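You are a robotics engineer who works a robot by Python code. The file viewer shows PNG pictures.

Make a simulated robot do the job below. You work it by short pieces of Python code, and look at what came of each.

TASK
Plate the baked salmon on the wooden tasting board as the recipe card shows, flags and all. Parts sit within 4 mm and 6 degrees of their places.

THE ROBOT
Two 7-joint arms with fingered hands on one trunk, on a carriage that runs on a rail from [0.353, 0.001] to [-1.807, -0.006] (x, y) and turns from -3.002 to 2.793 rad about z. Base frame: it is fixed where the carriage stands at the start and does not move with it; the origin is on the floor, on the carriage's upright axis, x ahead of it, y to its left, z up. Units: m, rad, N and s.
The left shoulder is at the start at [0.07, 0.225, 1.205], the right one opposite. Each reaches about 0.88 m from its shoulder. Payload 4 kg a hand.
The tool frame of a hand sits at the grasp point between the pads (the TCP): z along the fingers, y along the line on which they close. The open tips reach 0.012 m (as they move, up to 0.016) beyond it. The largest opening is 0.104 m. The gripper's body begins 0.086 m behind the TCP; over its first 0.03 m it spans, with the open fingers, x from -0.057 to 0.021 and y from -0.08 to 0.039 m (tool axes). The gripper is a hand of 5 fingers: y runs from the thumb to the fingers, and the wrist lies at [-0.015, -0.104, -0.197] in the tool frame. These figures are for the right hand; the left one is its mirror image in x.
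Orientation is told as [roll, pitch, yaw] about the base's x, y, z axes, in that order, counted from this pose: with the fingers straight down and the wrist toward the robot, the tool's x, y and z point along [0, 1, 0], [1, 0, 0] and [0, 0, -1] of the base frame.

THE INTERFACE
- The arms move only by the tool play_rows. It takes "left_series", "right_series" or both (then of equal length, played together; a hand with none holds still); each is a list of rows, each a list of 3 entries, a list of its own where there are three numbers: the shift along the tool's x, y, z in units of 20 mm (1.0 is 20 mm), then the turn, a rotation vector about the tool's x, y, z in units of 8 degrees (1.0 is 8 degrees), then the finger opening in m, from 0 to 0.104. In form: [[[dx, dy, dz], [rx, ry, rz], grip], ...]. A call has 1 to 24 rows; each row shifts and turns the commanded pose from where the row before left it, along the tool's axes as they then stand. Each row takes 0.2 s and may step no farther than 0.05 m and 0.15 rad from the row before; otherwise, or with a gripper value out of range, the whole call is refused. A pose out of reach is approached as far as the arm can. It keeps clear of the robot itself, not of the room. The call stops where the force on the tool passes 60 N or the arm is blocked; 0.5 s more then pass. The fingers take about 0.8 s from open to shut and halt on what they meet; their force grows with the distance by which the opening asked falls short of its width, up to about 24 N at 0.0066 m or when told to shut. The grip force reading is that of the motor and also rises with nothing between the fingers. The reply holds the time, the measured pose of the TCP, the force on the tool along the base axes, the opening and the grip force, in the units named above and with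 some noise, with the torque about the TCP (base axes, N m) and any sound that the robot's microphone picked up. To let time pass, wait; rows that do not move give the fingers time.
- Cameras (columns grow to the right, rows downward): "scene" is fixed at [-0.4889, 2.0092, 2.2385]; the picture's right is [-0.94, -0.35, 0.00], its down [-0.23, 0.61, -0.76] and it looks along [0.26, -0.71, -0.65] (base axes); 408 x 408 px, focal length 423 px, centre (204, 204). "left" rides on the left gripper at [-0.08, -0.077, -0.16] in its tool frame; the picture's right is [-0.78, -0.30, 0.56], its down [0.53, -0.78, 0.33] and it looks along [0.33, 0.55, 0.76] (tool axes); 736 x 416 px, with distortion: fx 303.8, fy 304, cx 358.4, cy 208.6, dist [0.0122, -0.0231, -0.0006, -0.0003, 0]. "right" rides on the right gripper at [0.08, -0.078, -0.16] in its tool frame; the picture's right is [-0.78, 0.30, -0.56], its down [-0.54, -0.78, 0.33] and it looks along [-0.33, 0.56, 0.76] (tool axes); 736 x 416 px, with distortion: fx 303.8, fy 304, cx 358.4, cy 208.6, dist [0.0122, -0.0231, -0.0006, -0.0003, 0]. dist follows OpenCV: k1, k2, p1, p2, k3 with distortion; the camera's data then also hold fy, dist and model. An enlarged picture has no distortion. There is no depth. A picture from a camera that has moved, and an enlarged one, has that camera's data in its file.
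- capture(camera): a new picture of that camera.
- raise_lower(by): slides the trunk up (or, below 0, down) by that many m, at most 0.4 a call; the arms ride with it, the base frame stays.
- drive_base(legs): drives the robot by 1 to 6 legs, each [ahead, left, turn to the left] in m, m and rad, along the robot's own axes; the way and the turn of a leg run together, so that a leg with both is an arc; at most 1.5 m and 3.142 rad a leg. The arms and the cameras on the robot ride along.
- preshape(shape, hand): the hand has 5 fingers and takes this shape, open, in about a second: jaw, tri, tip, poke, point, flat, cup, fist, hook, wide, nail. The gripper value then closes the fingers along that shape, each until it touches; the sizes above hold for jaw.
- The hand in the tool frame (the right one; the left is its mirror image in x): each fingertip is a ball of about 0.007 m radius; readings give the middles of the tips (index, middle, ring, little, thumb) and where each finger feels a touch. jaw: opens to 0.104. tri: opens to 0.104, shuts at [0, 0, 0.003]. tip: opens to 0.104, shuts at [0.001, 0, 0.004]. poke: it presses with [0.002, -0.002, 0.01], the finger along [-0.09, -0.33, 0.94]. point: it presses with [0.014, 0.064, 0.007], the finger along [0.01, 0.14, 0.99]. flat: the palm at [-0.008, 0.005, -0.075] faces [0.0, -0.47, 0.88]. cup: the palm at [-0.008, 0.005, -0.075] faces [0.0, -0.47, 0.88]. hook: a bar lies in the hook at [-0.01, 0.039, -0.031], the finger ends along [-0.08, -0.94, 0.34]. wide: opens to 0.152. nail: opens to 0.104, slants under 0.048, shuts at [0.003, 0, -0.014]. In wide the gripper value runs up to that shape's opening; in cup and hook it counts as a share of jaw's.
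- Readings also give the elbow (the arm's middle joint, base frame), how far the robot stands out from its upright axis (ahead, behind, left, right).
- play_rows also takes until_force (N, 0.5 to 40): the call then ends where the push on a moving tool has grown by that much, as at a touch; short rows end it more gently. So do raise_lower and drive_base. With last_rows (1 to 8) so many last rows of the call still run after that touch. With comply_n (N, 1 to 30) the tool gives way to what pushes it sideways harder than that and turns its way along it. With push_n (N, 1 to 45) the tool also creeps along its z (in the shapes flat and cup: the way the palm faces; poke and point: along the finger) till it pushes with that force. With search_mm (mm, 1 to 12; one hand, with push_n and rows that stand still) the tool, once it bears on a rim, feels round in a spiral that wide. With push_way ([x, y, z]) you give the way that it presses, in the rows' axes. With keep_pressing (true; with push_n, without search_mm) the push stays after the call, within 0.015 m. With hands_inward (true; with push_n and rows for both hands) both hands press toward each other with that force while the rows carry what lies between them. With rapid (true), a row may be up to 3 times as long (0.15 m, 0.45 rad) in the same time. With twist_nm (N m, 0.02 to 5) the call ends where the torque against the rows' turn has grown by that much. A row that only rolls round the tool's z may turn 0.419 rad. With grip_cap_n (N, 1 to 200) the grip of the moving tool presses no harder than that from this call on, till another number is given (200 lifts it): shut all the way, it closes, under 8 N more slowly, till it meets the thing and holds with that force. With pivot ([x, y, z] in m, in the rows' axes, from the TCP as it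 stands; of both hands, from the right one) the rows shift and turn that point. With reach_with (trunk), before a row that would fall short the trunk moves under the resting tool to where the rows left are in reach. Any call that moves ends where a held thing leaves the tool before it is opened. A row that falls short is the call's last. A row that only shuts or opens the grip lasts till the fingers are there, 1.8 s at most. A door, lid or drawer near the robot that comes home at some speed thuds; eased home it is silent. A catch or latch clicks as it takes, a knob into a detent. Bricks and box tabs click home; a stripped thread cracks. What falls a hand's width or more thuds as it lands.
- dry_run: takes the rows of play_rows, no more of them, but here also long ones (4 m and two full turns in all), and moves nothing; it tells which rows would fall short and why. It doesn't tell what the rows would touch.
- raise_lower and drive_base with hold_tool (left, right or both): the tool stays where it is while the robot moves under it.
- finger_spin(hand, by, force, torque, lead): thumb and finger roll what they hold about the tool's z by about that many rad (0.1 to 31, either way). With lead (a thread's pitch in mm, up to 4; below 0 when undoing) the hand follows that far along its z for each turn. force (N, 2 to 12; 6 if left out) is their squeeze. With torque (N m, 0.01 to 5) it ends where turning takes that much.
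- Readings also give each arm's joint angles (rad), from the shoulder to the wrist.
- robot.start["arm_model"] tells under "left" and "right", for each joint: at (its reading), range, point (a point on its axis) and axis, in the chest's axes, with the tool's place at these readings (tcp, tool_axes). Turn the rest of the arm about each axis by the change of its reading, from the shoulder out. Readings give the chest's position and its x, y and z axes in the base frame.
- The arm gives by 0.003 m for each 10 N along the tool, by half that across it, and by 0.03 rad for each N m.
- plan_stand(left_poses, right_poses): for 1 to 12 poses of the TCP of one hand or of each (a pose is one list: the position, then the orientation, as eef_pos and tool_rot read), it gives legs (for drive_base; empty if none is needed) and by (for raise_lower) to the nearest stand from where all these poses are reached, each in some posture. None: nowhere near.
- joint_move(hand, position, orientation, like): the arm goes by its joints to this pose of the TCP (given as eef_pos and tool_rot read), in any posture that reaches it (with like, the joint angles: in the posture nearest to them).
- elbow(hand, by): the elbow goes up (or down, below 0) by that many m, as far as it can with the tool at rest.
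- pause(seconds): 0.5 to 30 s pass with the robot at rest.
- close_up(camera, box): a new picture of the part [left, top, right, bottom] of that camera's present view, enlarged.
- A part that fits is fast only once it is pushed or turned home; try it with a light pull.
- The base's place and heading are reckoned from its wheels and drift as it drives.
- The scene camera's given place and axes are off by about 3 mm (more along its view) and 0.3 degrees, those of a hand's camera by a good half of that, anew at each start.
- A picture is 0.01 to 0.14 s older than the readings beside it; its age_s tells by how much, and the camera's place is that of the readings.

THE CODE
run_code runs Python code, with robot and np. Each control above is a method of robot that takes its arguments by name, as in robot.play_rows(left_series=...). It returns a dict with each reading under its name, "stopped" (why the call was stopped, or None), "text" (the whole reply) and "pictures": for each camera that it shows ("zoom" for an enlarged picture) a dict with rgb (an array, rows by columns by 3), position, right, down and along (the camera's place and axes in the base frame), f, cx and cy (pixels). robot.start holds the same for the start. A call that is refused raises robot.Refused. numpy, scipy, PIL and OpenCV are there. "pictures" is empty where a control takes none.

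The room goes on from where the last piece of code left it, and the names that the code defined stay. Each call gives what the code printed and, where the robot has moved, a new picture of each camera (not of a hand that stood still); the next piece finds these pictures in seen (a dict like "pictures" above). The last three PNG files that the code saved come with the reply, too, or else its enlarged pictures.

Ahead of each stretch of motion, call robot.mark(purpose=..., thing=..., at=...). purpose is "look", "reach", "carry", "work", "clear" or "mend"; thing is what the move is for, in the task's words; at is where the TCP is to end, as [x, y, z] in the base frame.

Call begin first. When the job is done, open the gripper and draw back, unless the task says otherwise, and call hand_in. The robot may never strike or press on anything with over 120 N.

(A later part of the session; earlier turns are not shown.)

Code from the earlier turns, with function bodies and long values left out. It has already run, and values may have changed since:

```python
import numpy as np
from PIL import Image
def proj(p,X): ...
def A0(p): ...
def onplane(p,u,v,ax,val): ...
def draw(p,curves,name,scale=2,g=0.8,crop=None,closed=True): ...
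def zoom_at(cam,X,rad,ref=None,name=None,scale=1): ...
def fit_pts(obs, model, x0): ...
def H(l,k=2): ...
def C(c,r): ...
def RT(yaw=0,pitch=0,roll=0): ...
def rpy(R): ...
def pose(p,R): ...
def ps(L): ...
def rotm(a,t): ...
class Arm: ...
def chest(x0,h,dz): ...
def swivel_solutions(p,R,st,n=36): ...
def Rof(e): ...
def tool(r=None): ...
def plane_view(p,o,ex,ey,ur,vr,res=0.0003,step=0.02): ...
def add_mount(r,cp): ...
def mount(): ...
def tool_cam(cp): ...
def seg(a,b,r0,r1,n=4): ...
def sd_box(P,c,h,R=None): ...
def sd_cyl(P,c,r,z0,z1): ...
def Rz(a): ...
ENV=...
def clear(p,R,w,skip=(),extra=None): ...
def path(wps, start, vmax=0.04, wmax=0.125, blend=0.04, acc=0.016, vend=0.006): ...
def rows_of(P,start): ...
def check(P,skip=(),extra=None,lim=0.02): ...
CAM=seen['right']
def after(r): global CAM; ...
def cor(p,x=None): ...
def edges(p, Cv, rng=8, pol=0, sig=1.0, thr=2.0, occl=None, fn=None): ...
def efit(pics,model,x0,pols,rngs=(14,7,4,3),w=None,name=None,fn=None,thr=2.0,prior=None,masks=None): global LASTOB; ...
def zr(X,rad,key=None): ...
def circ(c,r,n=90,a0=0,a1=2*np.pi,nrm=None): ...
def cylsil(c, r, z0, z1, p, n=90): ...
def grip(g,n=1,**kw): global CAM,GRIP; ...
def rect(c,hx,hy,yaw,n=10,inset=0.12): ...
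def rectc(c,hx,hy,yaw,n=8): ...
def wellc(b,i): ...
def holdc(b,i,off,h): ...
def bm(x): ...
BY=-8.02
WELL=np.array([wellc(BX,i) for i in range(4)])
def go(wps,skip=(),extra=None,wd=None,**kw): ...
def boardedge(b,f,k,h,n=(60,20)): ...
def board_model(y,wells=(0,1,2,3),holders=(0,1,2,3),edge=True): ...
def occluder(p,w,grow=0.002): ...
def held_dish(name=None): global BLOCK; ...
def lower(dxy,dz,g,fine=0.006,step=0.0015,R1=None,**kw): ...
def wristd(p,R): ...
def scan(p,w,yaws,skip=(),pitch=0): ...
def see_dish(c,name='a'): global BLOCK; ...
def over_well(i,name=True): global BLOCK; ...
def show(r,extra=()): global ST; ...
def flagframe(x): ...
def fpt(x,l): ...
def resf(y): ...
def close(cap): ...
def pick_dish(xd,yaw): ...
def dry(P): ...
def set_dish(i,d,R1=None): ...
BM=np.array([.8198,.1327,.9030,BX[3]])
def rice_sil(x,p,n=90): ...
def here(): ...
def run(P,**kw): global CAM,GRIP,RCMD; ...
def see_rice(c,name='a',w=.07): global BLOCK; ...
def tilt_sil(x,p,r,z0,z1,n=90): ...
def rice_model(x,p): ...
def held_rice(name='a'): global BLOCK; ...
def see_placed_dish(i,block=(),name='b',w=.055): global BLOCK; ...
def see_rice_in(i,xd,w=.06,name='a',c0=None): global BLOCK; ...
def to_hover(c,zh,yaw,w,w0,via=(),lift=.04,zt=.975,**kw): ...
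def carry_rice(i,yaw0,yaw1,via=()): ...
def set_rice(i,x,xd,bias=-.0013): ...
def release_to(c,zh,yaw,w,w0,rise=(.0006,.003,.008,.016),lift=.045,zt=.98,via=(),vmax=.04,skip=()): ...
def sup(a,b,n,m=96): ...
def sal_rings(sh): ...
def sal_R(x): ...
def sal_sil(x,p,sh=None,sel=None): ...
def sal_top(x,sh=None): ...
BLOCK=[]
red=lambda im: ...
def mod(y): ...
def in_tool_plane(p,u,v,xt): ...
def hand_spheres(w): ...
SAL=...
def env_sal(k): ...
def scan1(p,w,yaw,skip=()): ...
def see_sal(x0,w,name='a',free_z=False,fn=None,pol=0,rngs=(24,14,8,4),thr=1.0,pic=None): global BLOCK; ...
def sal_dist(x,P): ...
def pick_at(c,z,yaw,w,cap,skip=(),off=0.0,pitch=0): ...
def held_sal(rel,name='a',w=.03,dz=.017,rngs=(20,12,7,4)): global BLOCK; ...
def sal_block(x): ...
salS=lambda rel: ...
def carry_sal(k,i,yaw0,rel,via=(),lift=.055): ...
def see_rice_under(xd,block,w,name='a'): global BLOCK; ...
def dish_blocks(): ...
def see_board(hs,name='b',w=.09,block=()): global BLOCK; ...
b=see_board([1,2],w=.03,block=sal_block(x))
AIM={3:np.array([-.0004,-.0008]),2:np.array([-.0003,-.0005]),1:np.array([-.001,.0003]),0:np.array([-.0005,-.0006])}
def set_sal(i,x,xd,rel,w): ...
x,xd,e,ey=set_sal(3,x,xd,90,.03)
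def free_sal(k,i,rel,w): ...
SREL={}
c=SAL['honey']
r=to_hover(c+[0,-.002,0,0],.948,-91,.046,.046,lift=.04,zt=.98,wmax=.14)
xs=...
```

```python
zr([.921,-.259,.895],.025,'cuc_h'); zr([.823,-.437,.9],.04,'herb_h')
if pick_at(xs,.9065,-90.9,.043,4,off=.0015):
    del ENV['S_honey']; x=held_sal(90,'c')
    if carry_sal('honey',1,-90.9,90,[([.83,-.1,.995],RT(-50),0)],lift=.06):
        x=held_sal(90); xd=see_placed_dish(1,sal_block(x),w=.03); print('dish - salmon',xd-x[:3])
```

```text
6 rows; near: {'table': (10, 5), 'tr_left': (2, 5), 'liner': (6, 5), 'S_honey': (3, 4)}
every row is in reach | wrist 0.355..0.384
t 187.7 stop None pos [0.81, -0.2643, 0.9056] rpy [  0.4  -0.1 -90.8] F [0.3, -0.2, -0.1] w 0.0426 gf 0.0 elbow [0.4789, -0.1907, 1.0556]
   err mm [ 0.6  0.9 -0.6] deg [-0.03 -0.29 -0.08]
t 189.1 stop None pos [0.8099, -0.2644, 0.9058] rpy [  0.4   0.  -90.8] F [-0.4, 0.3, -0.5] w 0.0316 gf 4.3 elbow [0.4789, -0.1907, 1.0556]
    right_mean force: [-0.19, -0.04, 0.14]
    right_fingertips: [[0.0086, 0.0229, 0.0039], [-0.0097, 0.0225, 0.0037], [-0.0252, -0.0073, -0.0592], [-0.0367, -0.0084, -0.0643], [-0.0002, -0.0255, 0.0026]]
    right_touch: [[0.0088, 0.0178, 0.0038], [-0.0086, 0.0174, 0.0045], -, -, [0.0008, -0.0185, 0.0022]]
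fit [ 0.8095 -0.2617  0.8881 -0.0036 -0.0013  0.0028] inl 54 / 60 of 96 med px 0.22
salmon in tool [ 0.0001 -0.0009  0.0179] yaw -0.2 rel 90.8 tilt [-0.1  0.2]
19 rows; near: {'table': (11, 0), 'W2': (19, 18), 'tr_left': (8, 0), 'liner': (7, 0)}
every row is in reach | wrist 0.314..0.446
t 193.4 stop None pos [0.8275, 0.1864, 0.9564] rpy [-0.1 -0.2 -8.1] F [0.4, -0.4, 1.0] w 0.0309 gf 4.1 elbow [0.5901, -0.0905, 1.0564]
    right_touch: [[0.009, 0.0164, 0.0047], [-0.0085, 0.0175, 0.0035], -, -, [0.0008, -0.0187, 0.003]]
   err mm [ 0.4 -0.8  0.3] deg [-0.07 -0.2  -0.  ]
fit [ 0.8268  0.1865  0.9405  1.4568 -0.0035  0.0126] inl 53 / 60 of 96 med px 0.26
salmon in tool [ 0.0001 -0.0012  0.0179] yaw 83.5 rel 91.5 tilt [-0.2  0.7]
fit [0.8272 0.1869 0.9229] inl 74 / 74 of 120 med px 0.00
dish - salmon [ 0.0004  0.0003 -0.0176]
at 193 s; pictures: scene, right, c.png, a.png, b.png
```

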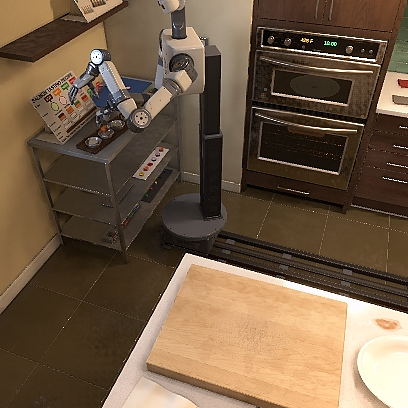

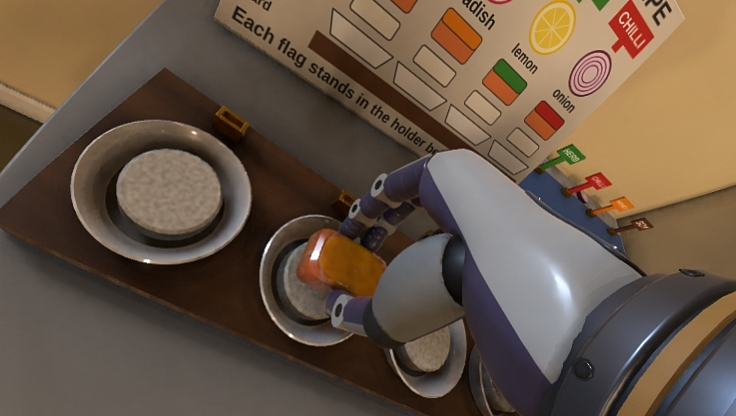

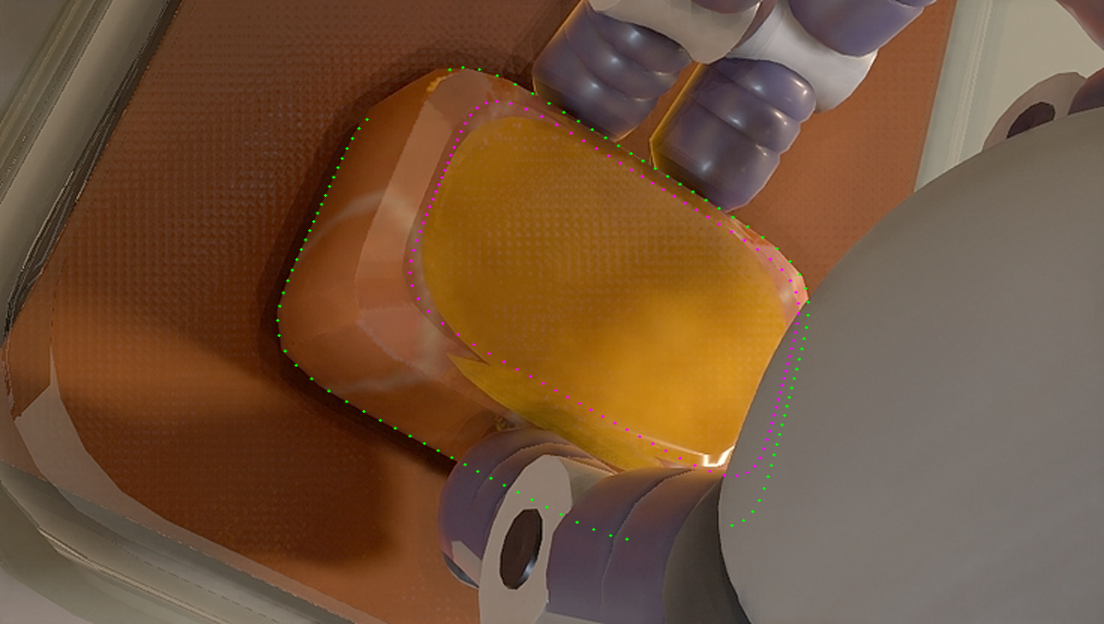

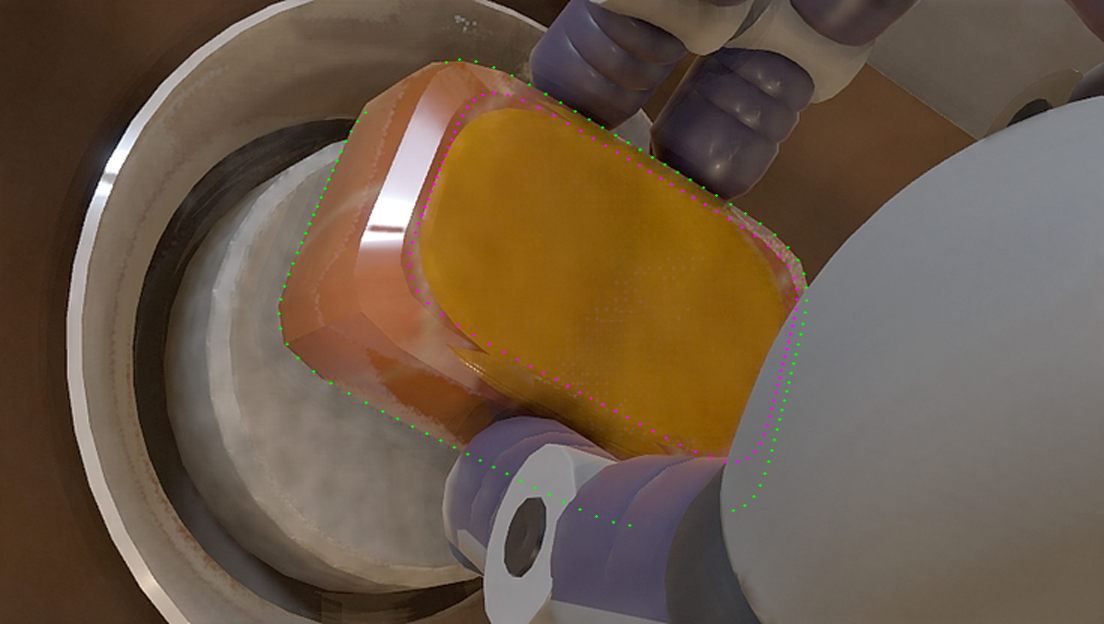

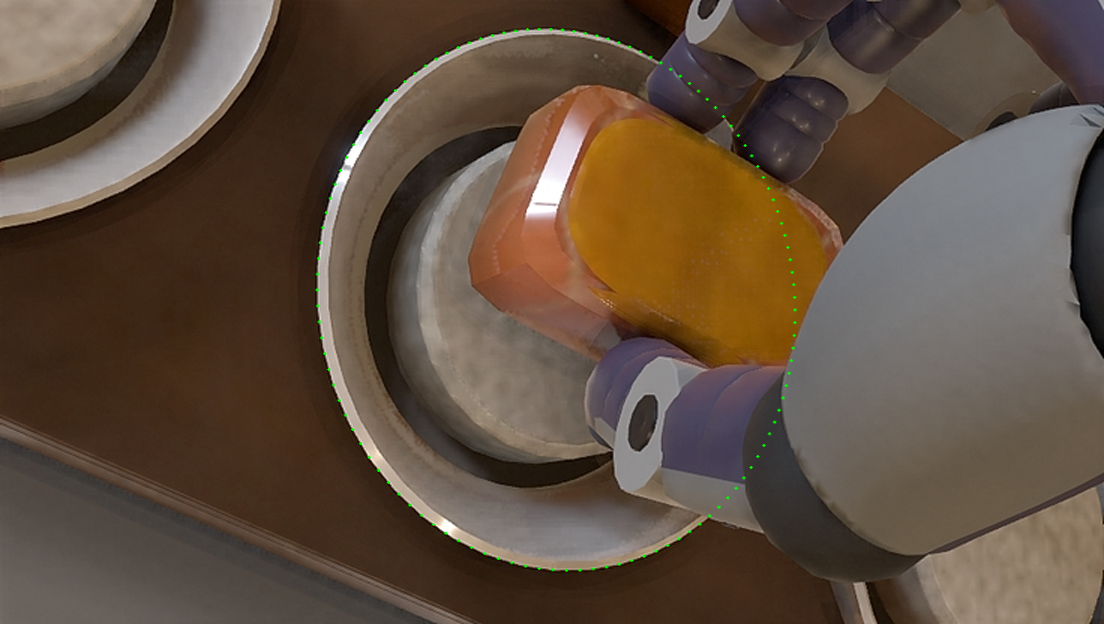

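```python
xr=see_rice_under(xd,sal_block(x),.03,name=None); b=see_board([0],w=.03,block=sal_block(x),name=None); print('dish - well',xd-wellc(b,1))
AIM[1]=((xr+wellc(b,1))/2-xd)[:2]; print(AIM[1])
x,xd,e,ey=set_sal(1,x,xd,90,.03)
if np.linalg.norm(e)<.0018 and abs(ey)<2.5 and x[2]-xd[2]<.001:
    free_sal('honey',1,90,.046)
    c=SAL['soy']; robot.mark(purpose='reach',thing='soy salmon',at=[c[0],c[1],.90])
    r=to_hover(c,.942,14,.066,.046,lift=.05,zt=.99,via=[([.81,-.08,.995],RT(8),.066)])
    if r: xs=see_sal(c,.066)
```

```text
fit [0.8259 0.1874] inl 37 / 39 of 90 med px 0.19
rice - dish [-0.0013  0.0005]
fit [0.8204 0.1332 0.9036] inl 144 / 160 of 704 med px 0.47
dish - well [-0.0009 -0.0008  0.0192]
[-0.0002  0.0006]
t 195.6 stop stopped in row 8 (right hand): the force on the tool changed by as much as  pos [0.8273, 0.1848, 0.9402] rpy [-0.1 -0.2 -9.5] F [0.9, 0.0, 1.1] w 0.0312 gf 4.1 elbow [0.5861, -0.0893, 1.0534]
    right_touch: [[0.0088, 0.0156, 0.004], [-0.0085, 0.0173, 0.0041], -, -, [0.0006, -0.02, 0.0034]]
   err mm [-0.5 -2.   1.4] deg [-0.09 -0.11 -0.06]
fit [ 0.8267  0.1873  0.9216  1.4655 -0.0864 -0.1089] inl 48 / 66 of 96 med px 0.44
salmon in tool [ 0.0018 -0.0012  0.0175] yaw 84.0 rel 93.5 tilt [-4.9 -6.2]
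fit [0.8269 0.1858 0.9215] inl 73 / 73 of 120 med px 0.24
off aim mm [0.  0.9] yaw err 2.0 bottom - rim 0.00011092121971256752
t 196.9 stop None pos [0.8274, 0.1849, 0.9399] rpy [-0.1 -0.3 -9.5] F [-0.3, -0.9, 0.5] w 0.0453 gf 0.0 elbow [0.5861, -0.0893, 1.0534]
    right_mean force: [0.01, -0.05, 0.31]
    right_fingertips: [[0.0085, 0.0306, 0.0042], [-0.0088, 0.0302, 0.0038], [-0.0239, -0.0082, -0.0558], [-0.0367, -0.0072, -0.0632], [-0.0005, -0.0306, 0.0024]]
fit [ 0.8264  0.1863  0.9215  1.4226 -0.0004 -0.0049] inl 66 / 71 of 96 med px 0.22
salmon in tool [ 0.0006 -0.0014  0.0173] yaw 81.5 rel 91.1 tilt [-0.  -0.3]
fit [0.827  0.1857 0.9215] inl 67 / 67 of 120 med px 0.02
released: salmon - dish mm [-0.6  0.5] yaw err -0.5
15 rows; near: {'W2': (14, 0), 'P1': (6, 0)}
every row is in reach | wrist 0.262..0.452
t 200.4 stop None pos [0.8046, -0.1693, 0.942] rpy [ 0.2  0.1 14. ] F [0.0, 0.1, -0.4] w 0.0667 gf 0.1 elbow [0.4934, -0.4349, 1.215]
   err mm [ 0.  -1.2  0.7] deg [0.1  0.22 0.12]
fit [ 0.8065 -0.1701  0.2435] inl 54 / 93 of 96 med px 0.87
   yaw 14.0
at 200 s; pictures: scene, right, b.png, c.png, a.png
```

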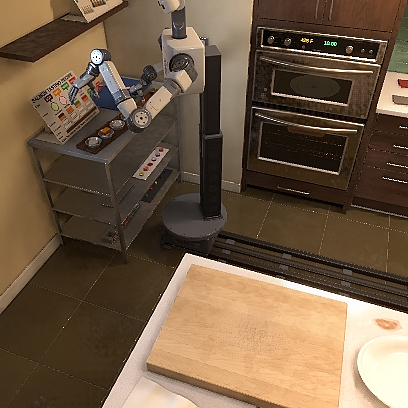

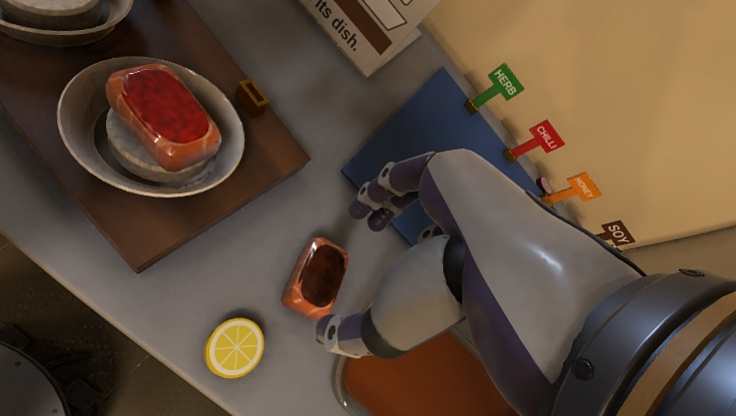

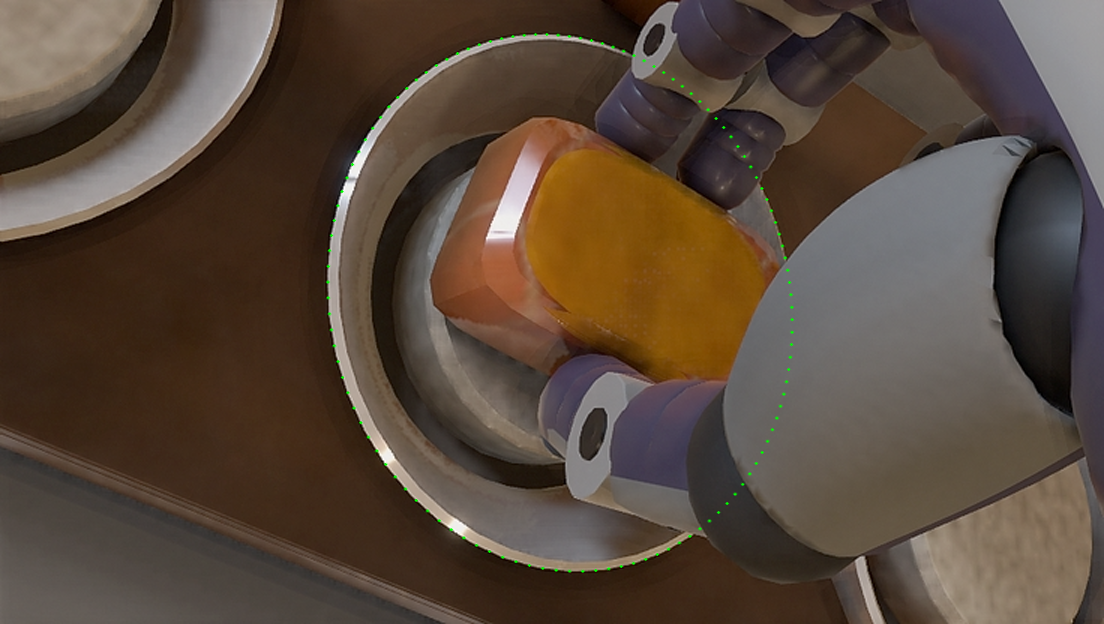

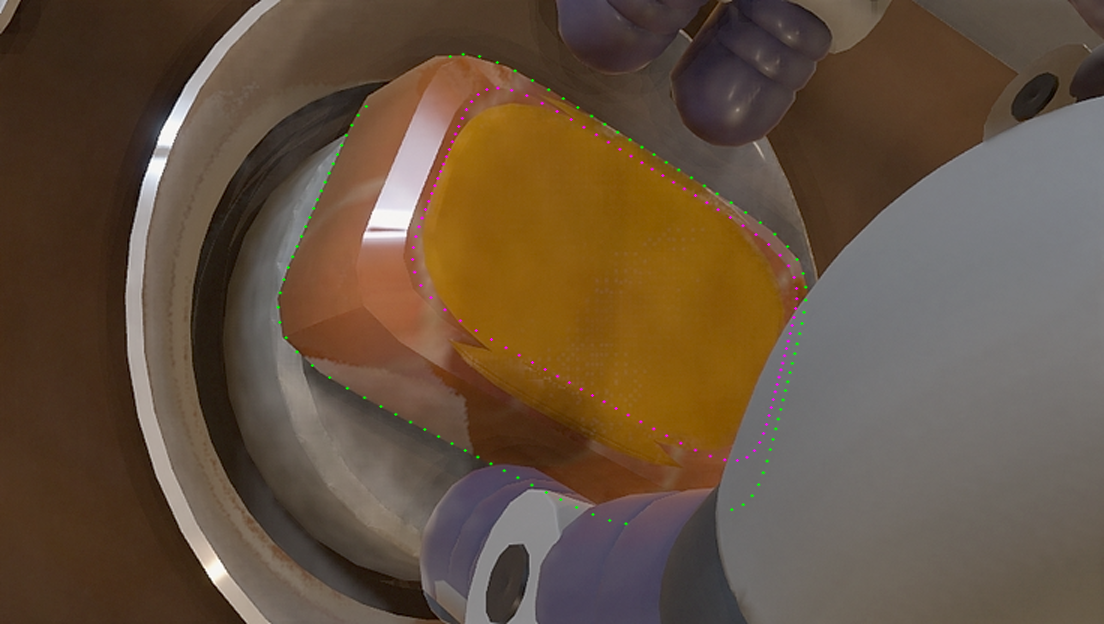

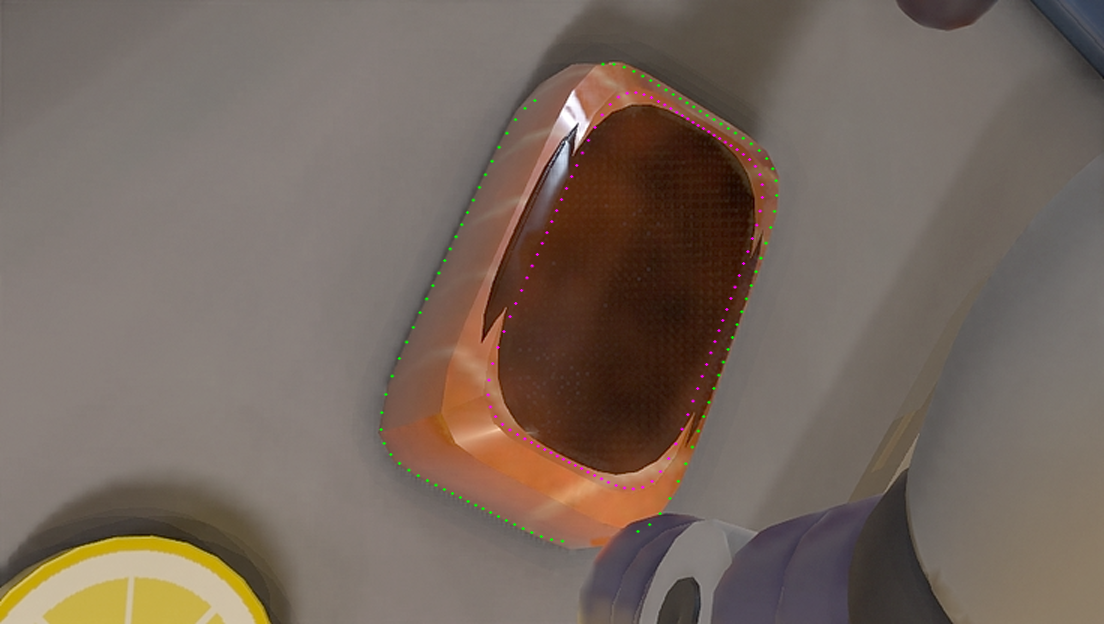

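```python
zr([.736,-.153,.89],.025,'lem_s2'); zr(wellc(BM,3)+[0,0,.03],.055,'st4_s')
def held_sal(rel,name='a',w=.03,dz=.0178,rngs=(20,12,7,4)):
    global BLOCK
    BLOCK=[]; tp,R=tool_cam(CAM); p=zr(tp+[0,0,-.006],.036); c=tp+R@[0,-.001,dz]; yaw=np.arctan2(R[1,1],R[0,1])+np.radians(rel)
    x=efit(p,lambda y:[sal_sil(y,p)],[*c,yaw],[0],w=w,rngs=rngs,thr=1.0,prior=[.002,.002,.001,.05]); x=np.r_[x,0,0]
    if name: draw(p,[sal_sil(x,p),sal_top(x)],name,1.5,.7)
    print('salmon in tool',R.T@(x[:3]-tp),'yaw',np.degrees(x[3]).round(1),'rel',np.degrees(x[3]-np.arctan2(R[1,1],R[0,1])).round(1)); return x
xs=see_sal(xs,.066,None,free_z=True,rngs=(6,4))
if pick_at(xs,.9003,14,.066,4):
    del ENV['S_soy']; x=held_sal(0,'c',w=.05)
    if carry_sal('soy',0,14,0,[([.84,-.08,.995],RT(35),0),([.85,.12,.995],RT(68),0)],lift=.07):
        x=held_sal(0,w=.05); xd=see_placed_dish(0,sal_block(x),w=.05); print('dish - salmon',xd-x[:3])
```

```text
fit [ 0.8057 -0.1693  0.8848  0.2489] inl 70 / 93 of 96 med px 0.35
   yaw 14.3
6 rows; near: {'table': (4, 5), 'lem': (15, 5), 'tr_left': (16, 5), 'S_soy': (5, 4)}
every row is in reach | wrist 0.310..0.342
t 201.9 stop None pos [0.8039, -0.168, 0.8982] rpy [ 0.2  0.1 14. ] F [0.1, -0.2, 0.0] w 0.0667 gf 0.0 elbow [0.4865, -0.4234, 1.1916]
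   err mm [-0.8  1.7 -1.3] deg [0.19 0.27 0.1 ]
t 203.1 stop None pos [0.8038, -0.1681, 0.8985] rpy [ 0.2  0.1 14. ] F [0.8, 0.2, 0.5] w 0.0526 gf 3.7 elbow [0.4865, -0.4234, 1.1916]
    right_mean force: [0.01, -0.15, 0.11]
    right_fingertips: [[0.0091, 0.0329, 0.0041], [-0.0093, 0.0319, 0.0042], [-0.0244, -0.0064, -0.0571], [-0.0356, -0.0076, -0.0646], [0.0002, -0.0352, 0.0018]]
    right_touch: [[0.0091, 0.0267, 0.0037], [-0.0078, 0.0271, 0.0043], -, -, [-0.0003, -0.0287, 0.0037]]
fit [ 0.8032 -0.1695  0.8833  0.2377] inl 56 / 72 of 96 med px 0.36
salmon in tool [-0.0015 -0.0009  0.0159] yaw 13.6 rel -0.5
20 rows; near: {'table': (4, 0), 'W1': (19, 19), 'lem': (20, 0)}
every row is in reach | wrist 0.288..0.512
t 207.6 stop None pos [0.8443, 0.2973, 0.9582] rpy [-0.1 -0.1 81.8] F [0.3, 0.7, -0.3] w 0.0516 gf 4.3 elbow [0.7544, -0.1145, 1.123]
    right_touch: [[0.009, 0.0272, 0.0036], [-0.0081, 0.0264, 0.0045], -, -, [0.0002, -0.0292, 0.0036]]
   err mm [ 1.6 -0.   0.5] deg [-0.11  0.01 -0.15]
fit [0.8453 0.2945 0.9428 1.4215] inl 63 / 73 of 96 med px 0.24
salmon in tool [-0.0011 -0.0013  0.0157] yaw 81.4 rel -0.4
fit [0.8443 0.2964 0.921 ] inl 68 / 68 of 120 med px 0.25
dish - salmon [-0.001   0.0019 -0.0218]
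at 208 s; pictures: scene, right, c.png, a.png, b.png
```

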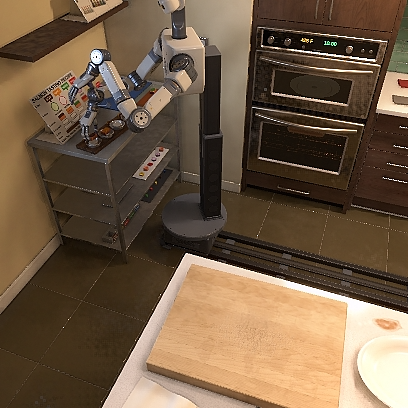

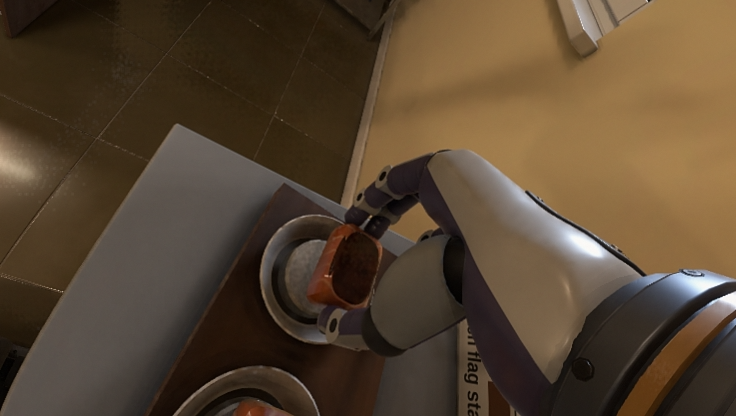

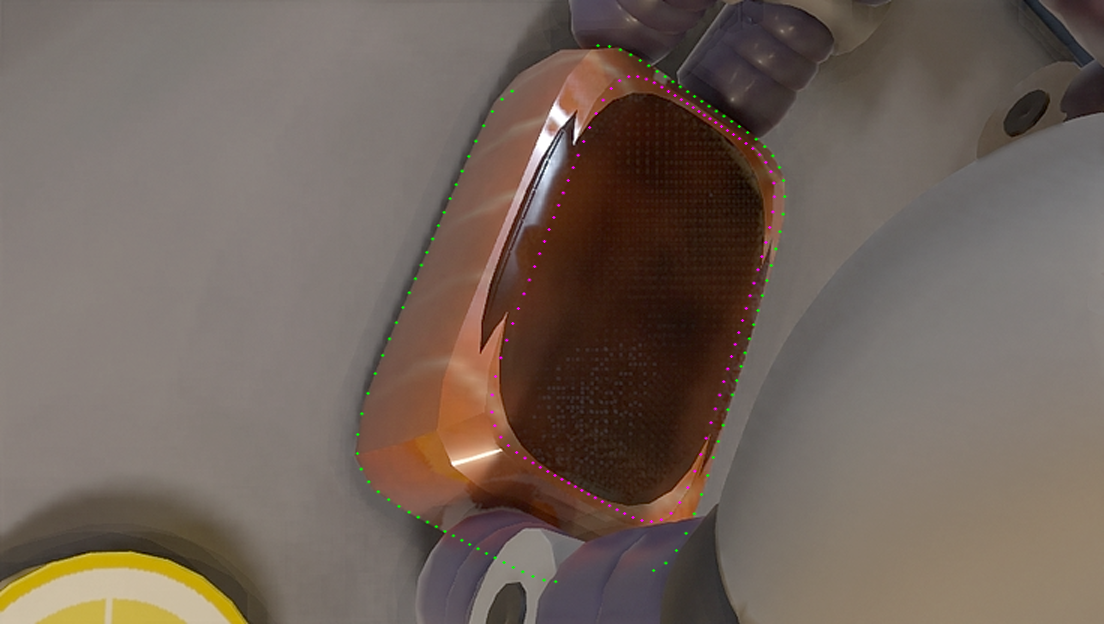

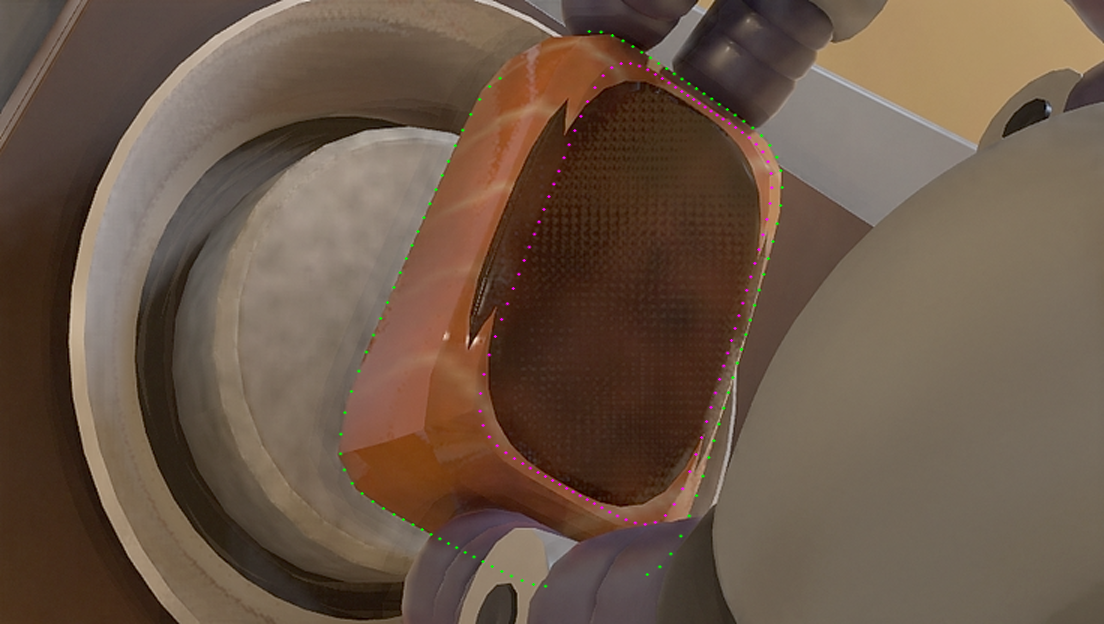

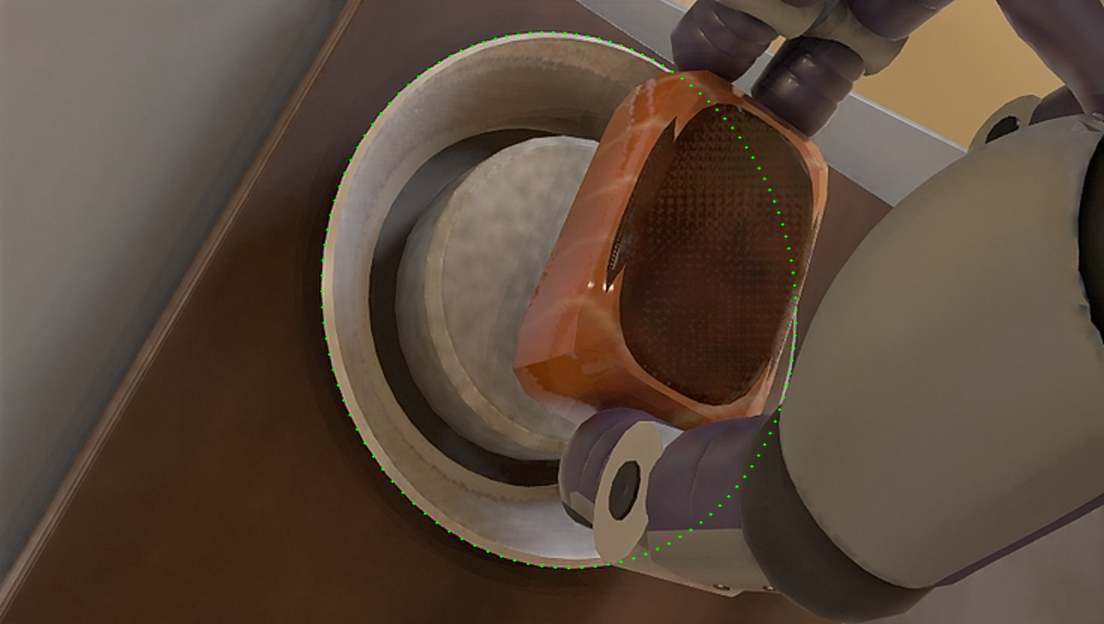

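```python
x,xd,e,ey=set_sal(0,x,xd,0,.05)
if np.linalg.norm(e)<.0018 and abs(ey)<2.5 and x[2]-xd[2]<.0015:
    free_sal('soy',0,0,.064)
    c=SAL['herb']; env_sal('herb'); robot.mark(purpose='reach',thing='herb salmon',at=[c[0],c[1],.906])
    r=to_hover(c,.948,98.5,.066,.064,lift=.05,zt=.985,via=[([.84,0,1.0],RT(88),.066)])
    if r: xs=see_sal(np.r_[c[:2],.889,c[3]],.066)
```

```text
t 209.6 stop stopped in row 8 (right hand): the force on the tool changed by as much as  pos [0.8429, 0.2993, 0.9366] rpy [ 0.1  0.  82.3] F [0.2, -0.6, 0.5] w 0.0516 gf 4.2 elbow [0.7436, -0.1142, 1.1212]
    right_touch: [[0.0085, 0.0269, 0.0038], [-0.0077, 0.0258, 0.0042], -, -, [0.0009, -0.0291, 0.003]]
   err mm [-1.1  1.   1.8] deg [ 0.09  0.07 -0.22]
fit [0.8427 0.2966 0.9204 1.4257] inl 62 / 69 of 96 med px 0.34
salmon in tool [-0.0011 -0.0016  0.0152] yaw 81.7 rel -0.6
fit [0.8434 0.2974 0.92  ] inl 64 / 64 of 120 med px 0.04
off aim mm [-0.1 -0.1] yaw err -0.3 bottom - rim 0.00035384136324267956
t 211.0 stop None pos [0.8431, 0.2992, 0.9363] rpy [ 0.   0.  82.3] F [-0.9, 0.0, 0.2] w 0.0661 gf 0.1 elbow [0.7436, -0.1142, 1.1212]
    right_mean force: [0.01, 0.22, 0.06]
    right_fingertips: [[0.0093, 0.04, 0.0042], [-0.008, 0.0392, 0.004], [-0.0252, -0.0066, -0.0567], [-0.0374, -0.0071, -0.0631], [0.0005, -0.0413, 0.0029]]
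fit [0.8428 0.2966 0.9204 1.4264] inl 69 / 79 of 96 med px 0.30
salmon in tool [-0.0009 -0.0015  0.0149] yaw 81.7 rel -0.5
fit [0.8434 0.2973 0.9202] inl 57 / 57 of 120 med px 0.23
released: salmon - dish mm [-0.6 -0.6] yaw err -0.3
24 rows; near: {'W1': (11, 0), 'P0': (3, 0)}
every row is in reach | wrist 0.369..0.559
t 216.2 stop None pos [0.8249, -0.4379, 0.9506] rpy [-0.1  0.1 98.4] F [-0.8, 0.9, 0.0] w 0.0665 gf 0.1 elbow [0.6526, -0.4674, 1.3925]
   err mm [ 1.3 -0.6  3.4] deg [-0.05  0.04 -0.13]
fit [ 0.8225 -0.4388  1.7232] inl 85 / 92 of 96 med px 0.48
   yaw 98.7
at 216 s; pictures: scene, right, b.png, c.png, a.png
```

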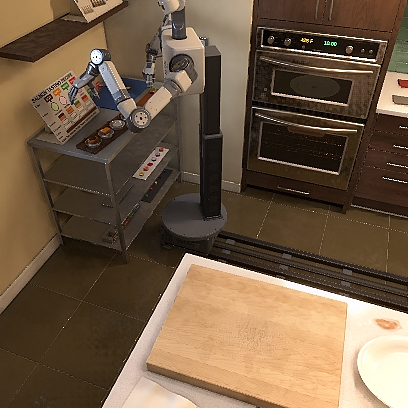

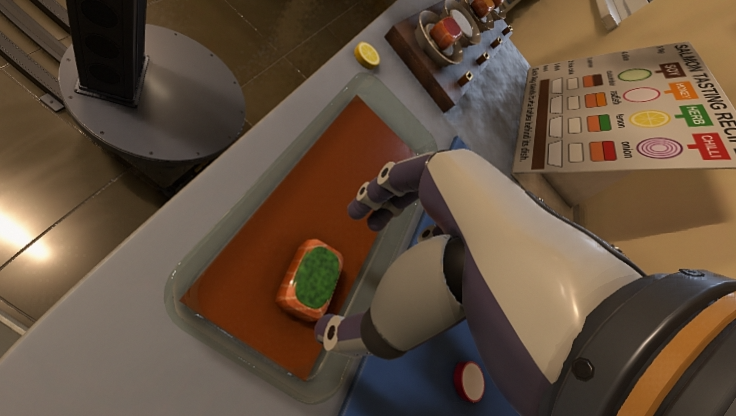

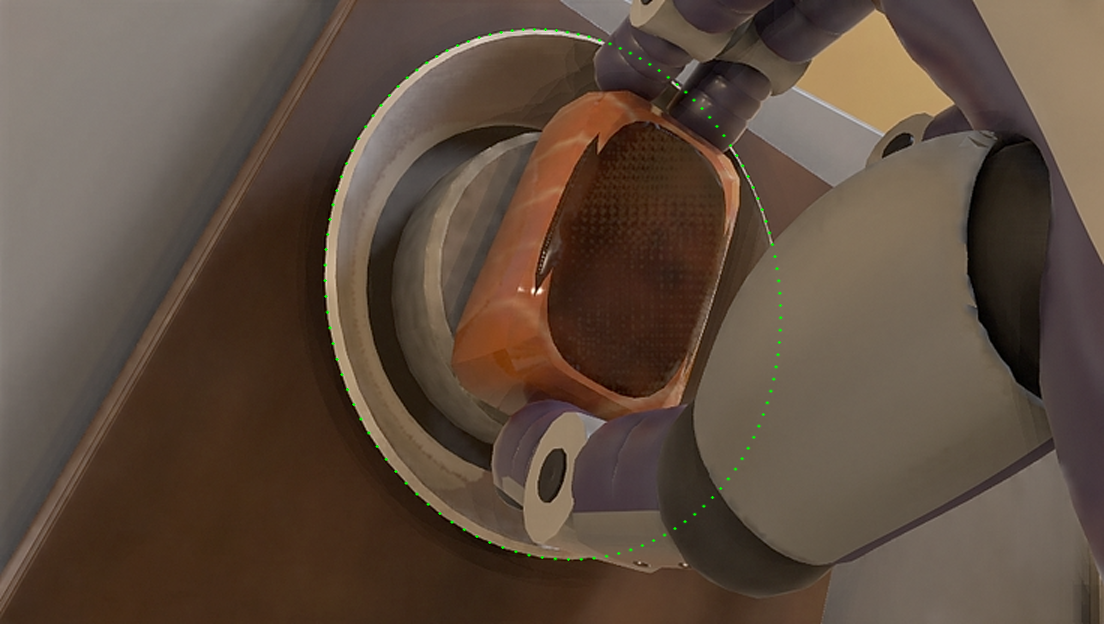

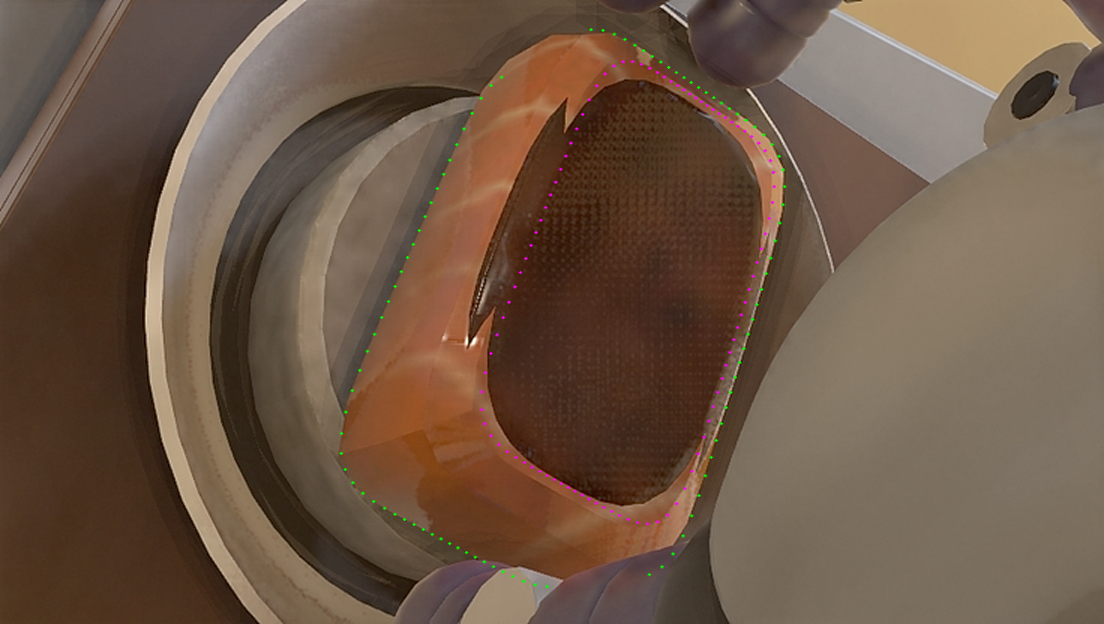

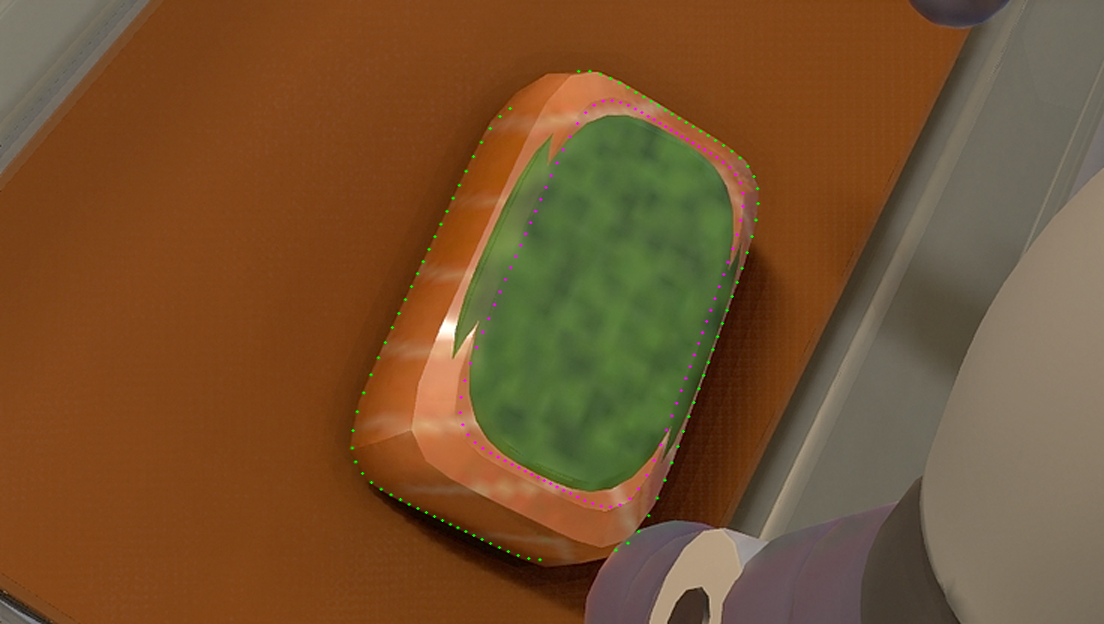

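```python
xs=see_sal(xs,.066,None,free_z=True,rngs=(6,4))
if pick_at(xs,.9062,98.7,.066,4):
    del ENV['S_herb']; x=held_sal(0,'c',w=.05)
    if carry_sal('herb',2,98.7,0,[([.82,-.30,.995],RT(94),0),([.82,-.05,.995],RT(85),0)],lift=.06):
        x=held_sal(0,w=.05); xd=see_placed_dish(2,sal_block(x),w=.05); print('dish - salmon',xd-x[:3])
```

```text
fit [ 0.8223 -0.4391  0.8899  1.7243] inl 85 / 91 of 96 med px 0.19
   yaw 98.8
7 rows; near: {'table': (10, 6), 'tr_far': (19, 6), 'tr_right': (11, 6), 'liner': (6, 6), 'S_herb': (2, 5)}
every row is in reach | wrist 0.559..0.579
t 219.8 stop None pos [0.823, -0.4408, 0.9057] rpy [-0.1 -0.1 98.9] F [-0.1, -0.3, 0.4] w 0.0665 gf 0.0 elbow [0.5674, -0.4308, 1.2045]
   err mm [ 0.2  0.5 -0.3] deg [-0.1  -0.04  0.24]
t 221.0 stop None pos [0.822, -0.4398, 0.9041] rpy [ 0.   0.1 98.8] F [1.1, 0.0, -0.3] w 0.0522 gf 4.4 elbow [0.5674, -0.4308, 1.2045]
    right_mean force: [0.02, 0.19, 0.16]
    right_fingertips: [[0.0086, 0.0333, 0.0041], [-0.008, 0.0313, 0.0035], [-0.0247, -0.0072, -0.058], [-0.0361, -0.0084, -0.0643], [-0.0008, -0.0352, 0.0042]]
    right_touch: [[0.0083, 0.0274, 0.004], [-0.0073, 0.0267, 0.0041], -, -, [0.0002, -0.0294, 0.0032]]
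fit [ 0.8229 -0.44    0.8889  1.7125] inl 66 / 73 of 96 med px 0.23
salmon in tool [-0.0008 -0.0009  0.0163] yaw 98.1 rel -0.7
21 rows; near: {'table': (10, 0), 'W3': (19, 20), 'tr_right': (18, 0), 'liner': (6, 0)}
every row is in reach | wrist 0.347..0.575
t 225.6 stop None pos [0.8125, 0.0754, 0.9581] rpy [-0.2  0.  81.8] F [0.2, 0.0, -0.9] w 0.0506 gf 4.2 elbow [0.8327, -0.3024, 1.3251]
    right_touch: [[0.0096, 0.027, 0.0038], [-0.0092, 0.0254, 0.0038], -, -, [0.0, -0.0298, 0.004]]
   err mm [ 0.8 -1.3  0.2] deg [-0.09 -0.16 -0.18]
fit [0.8145 0.0754 0.9407 1.4099] inl 48 / 69 of 96 med px 0.43
salmon in tool [-0.0017 -0.0012  0.0175] yaw 80.8 rel -1.0
fit [0.8124 0.0794 0.9213] inl 67 / 67 of 120 med px 0.00
dish - salmon [-0.002   0.004  -0.0194]
at 226 s; pictures: scene, right, c.png, a.png, b.png
```

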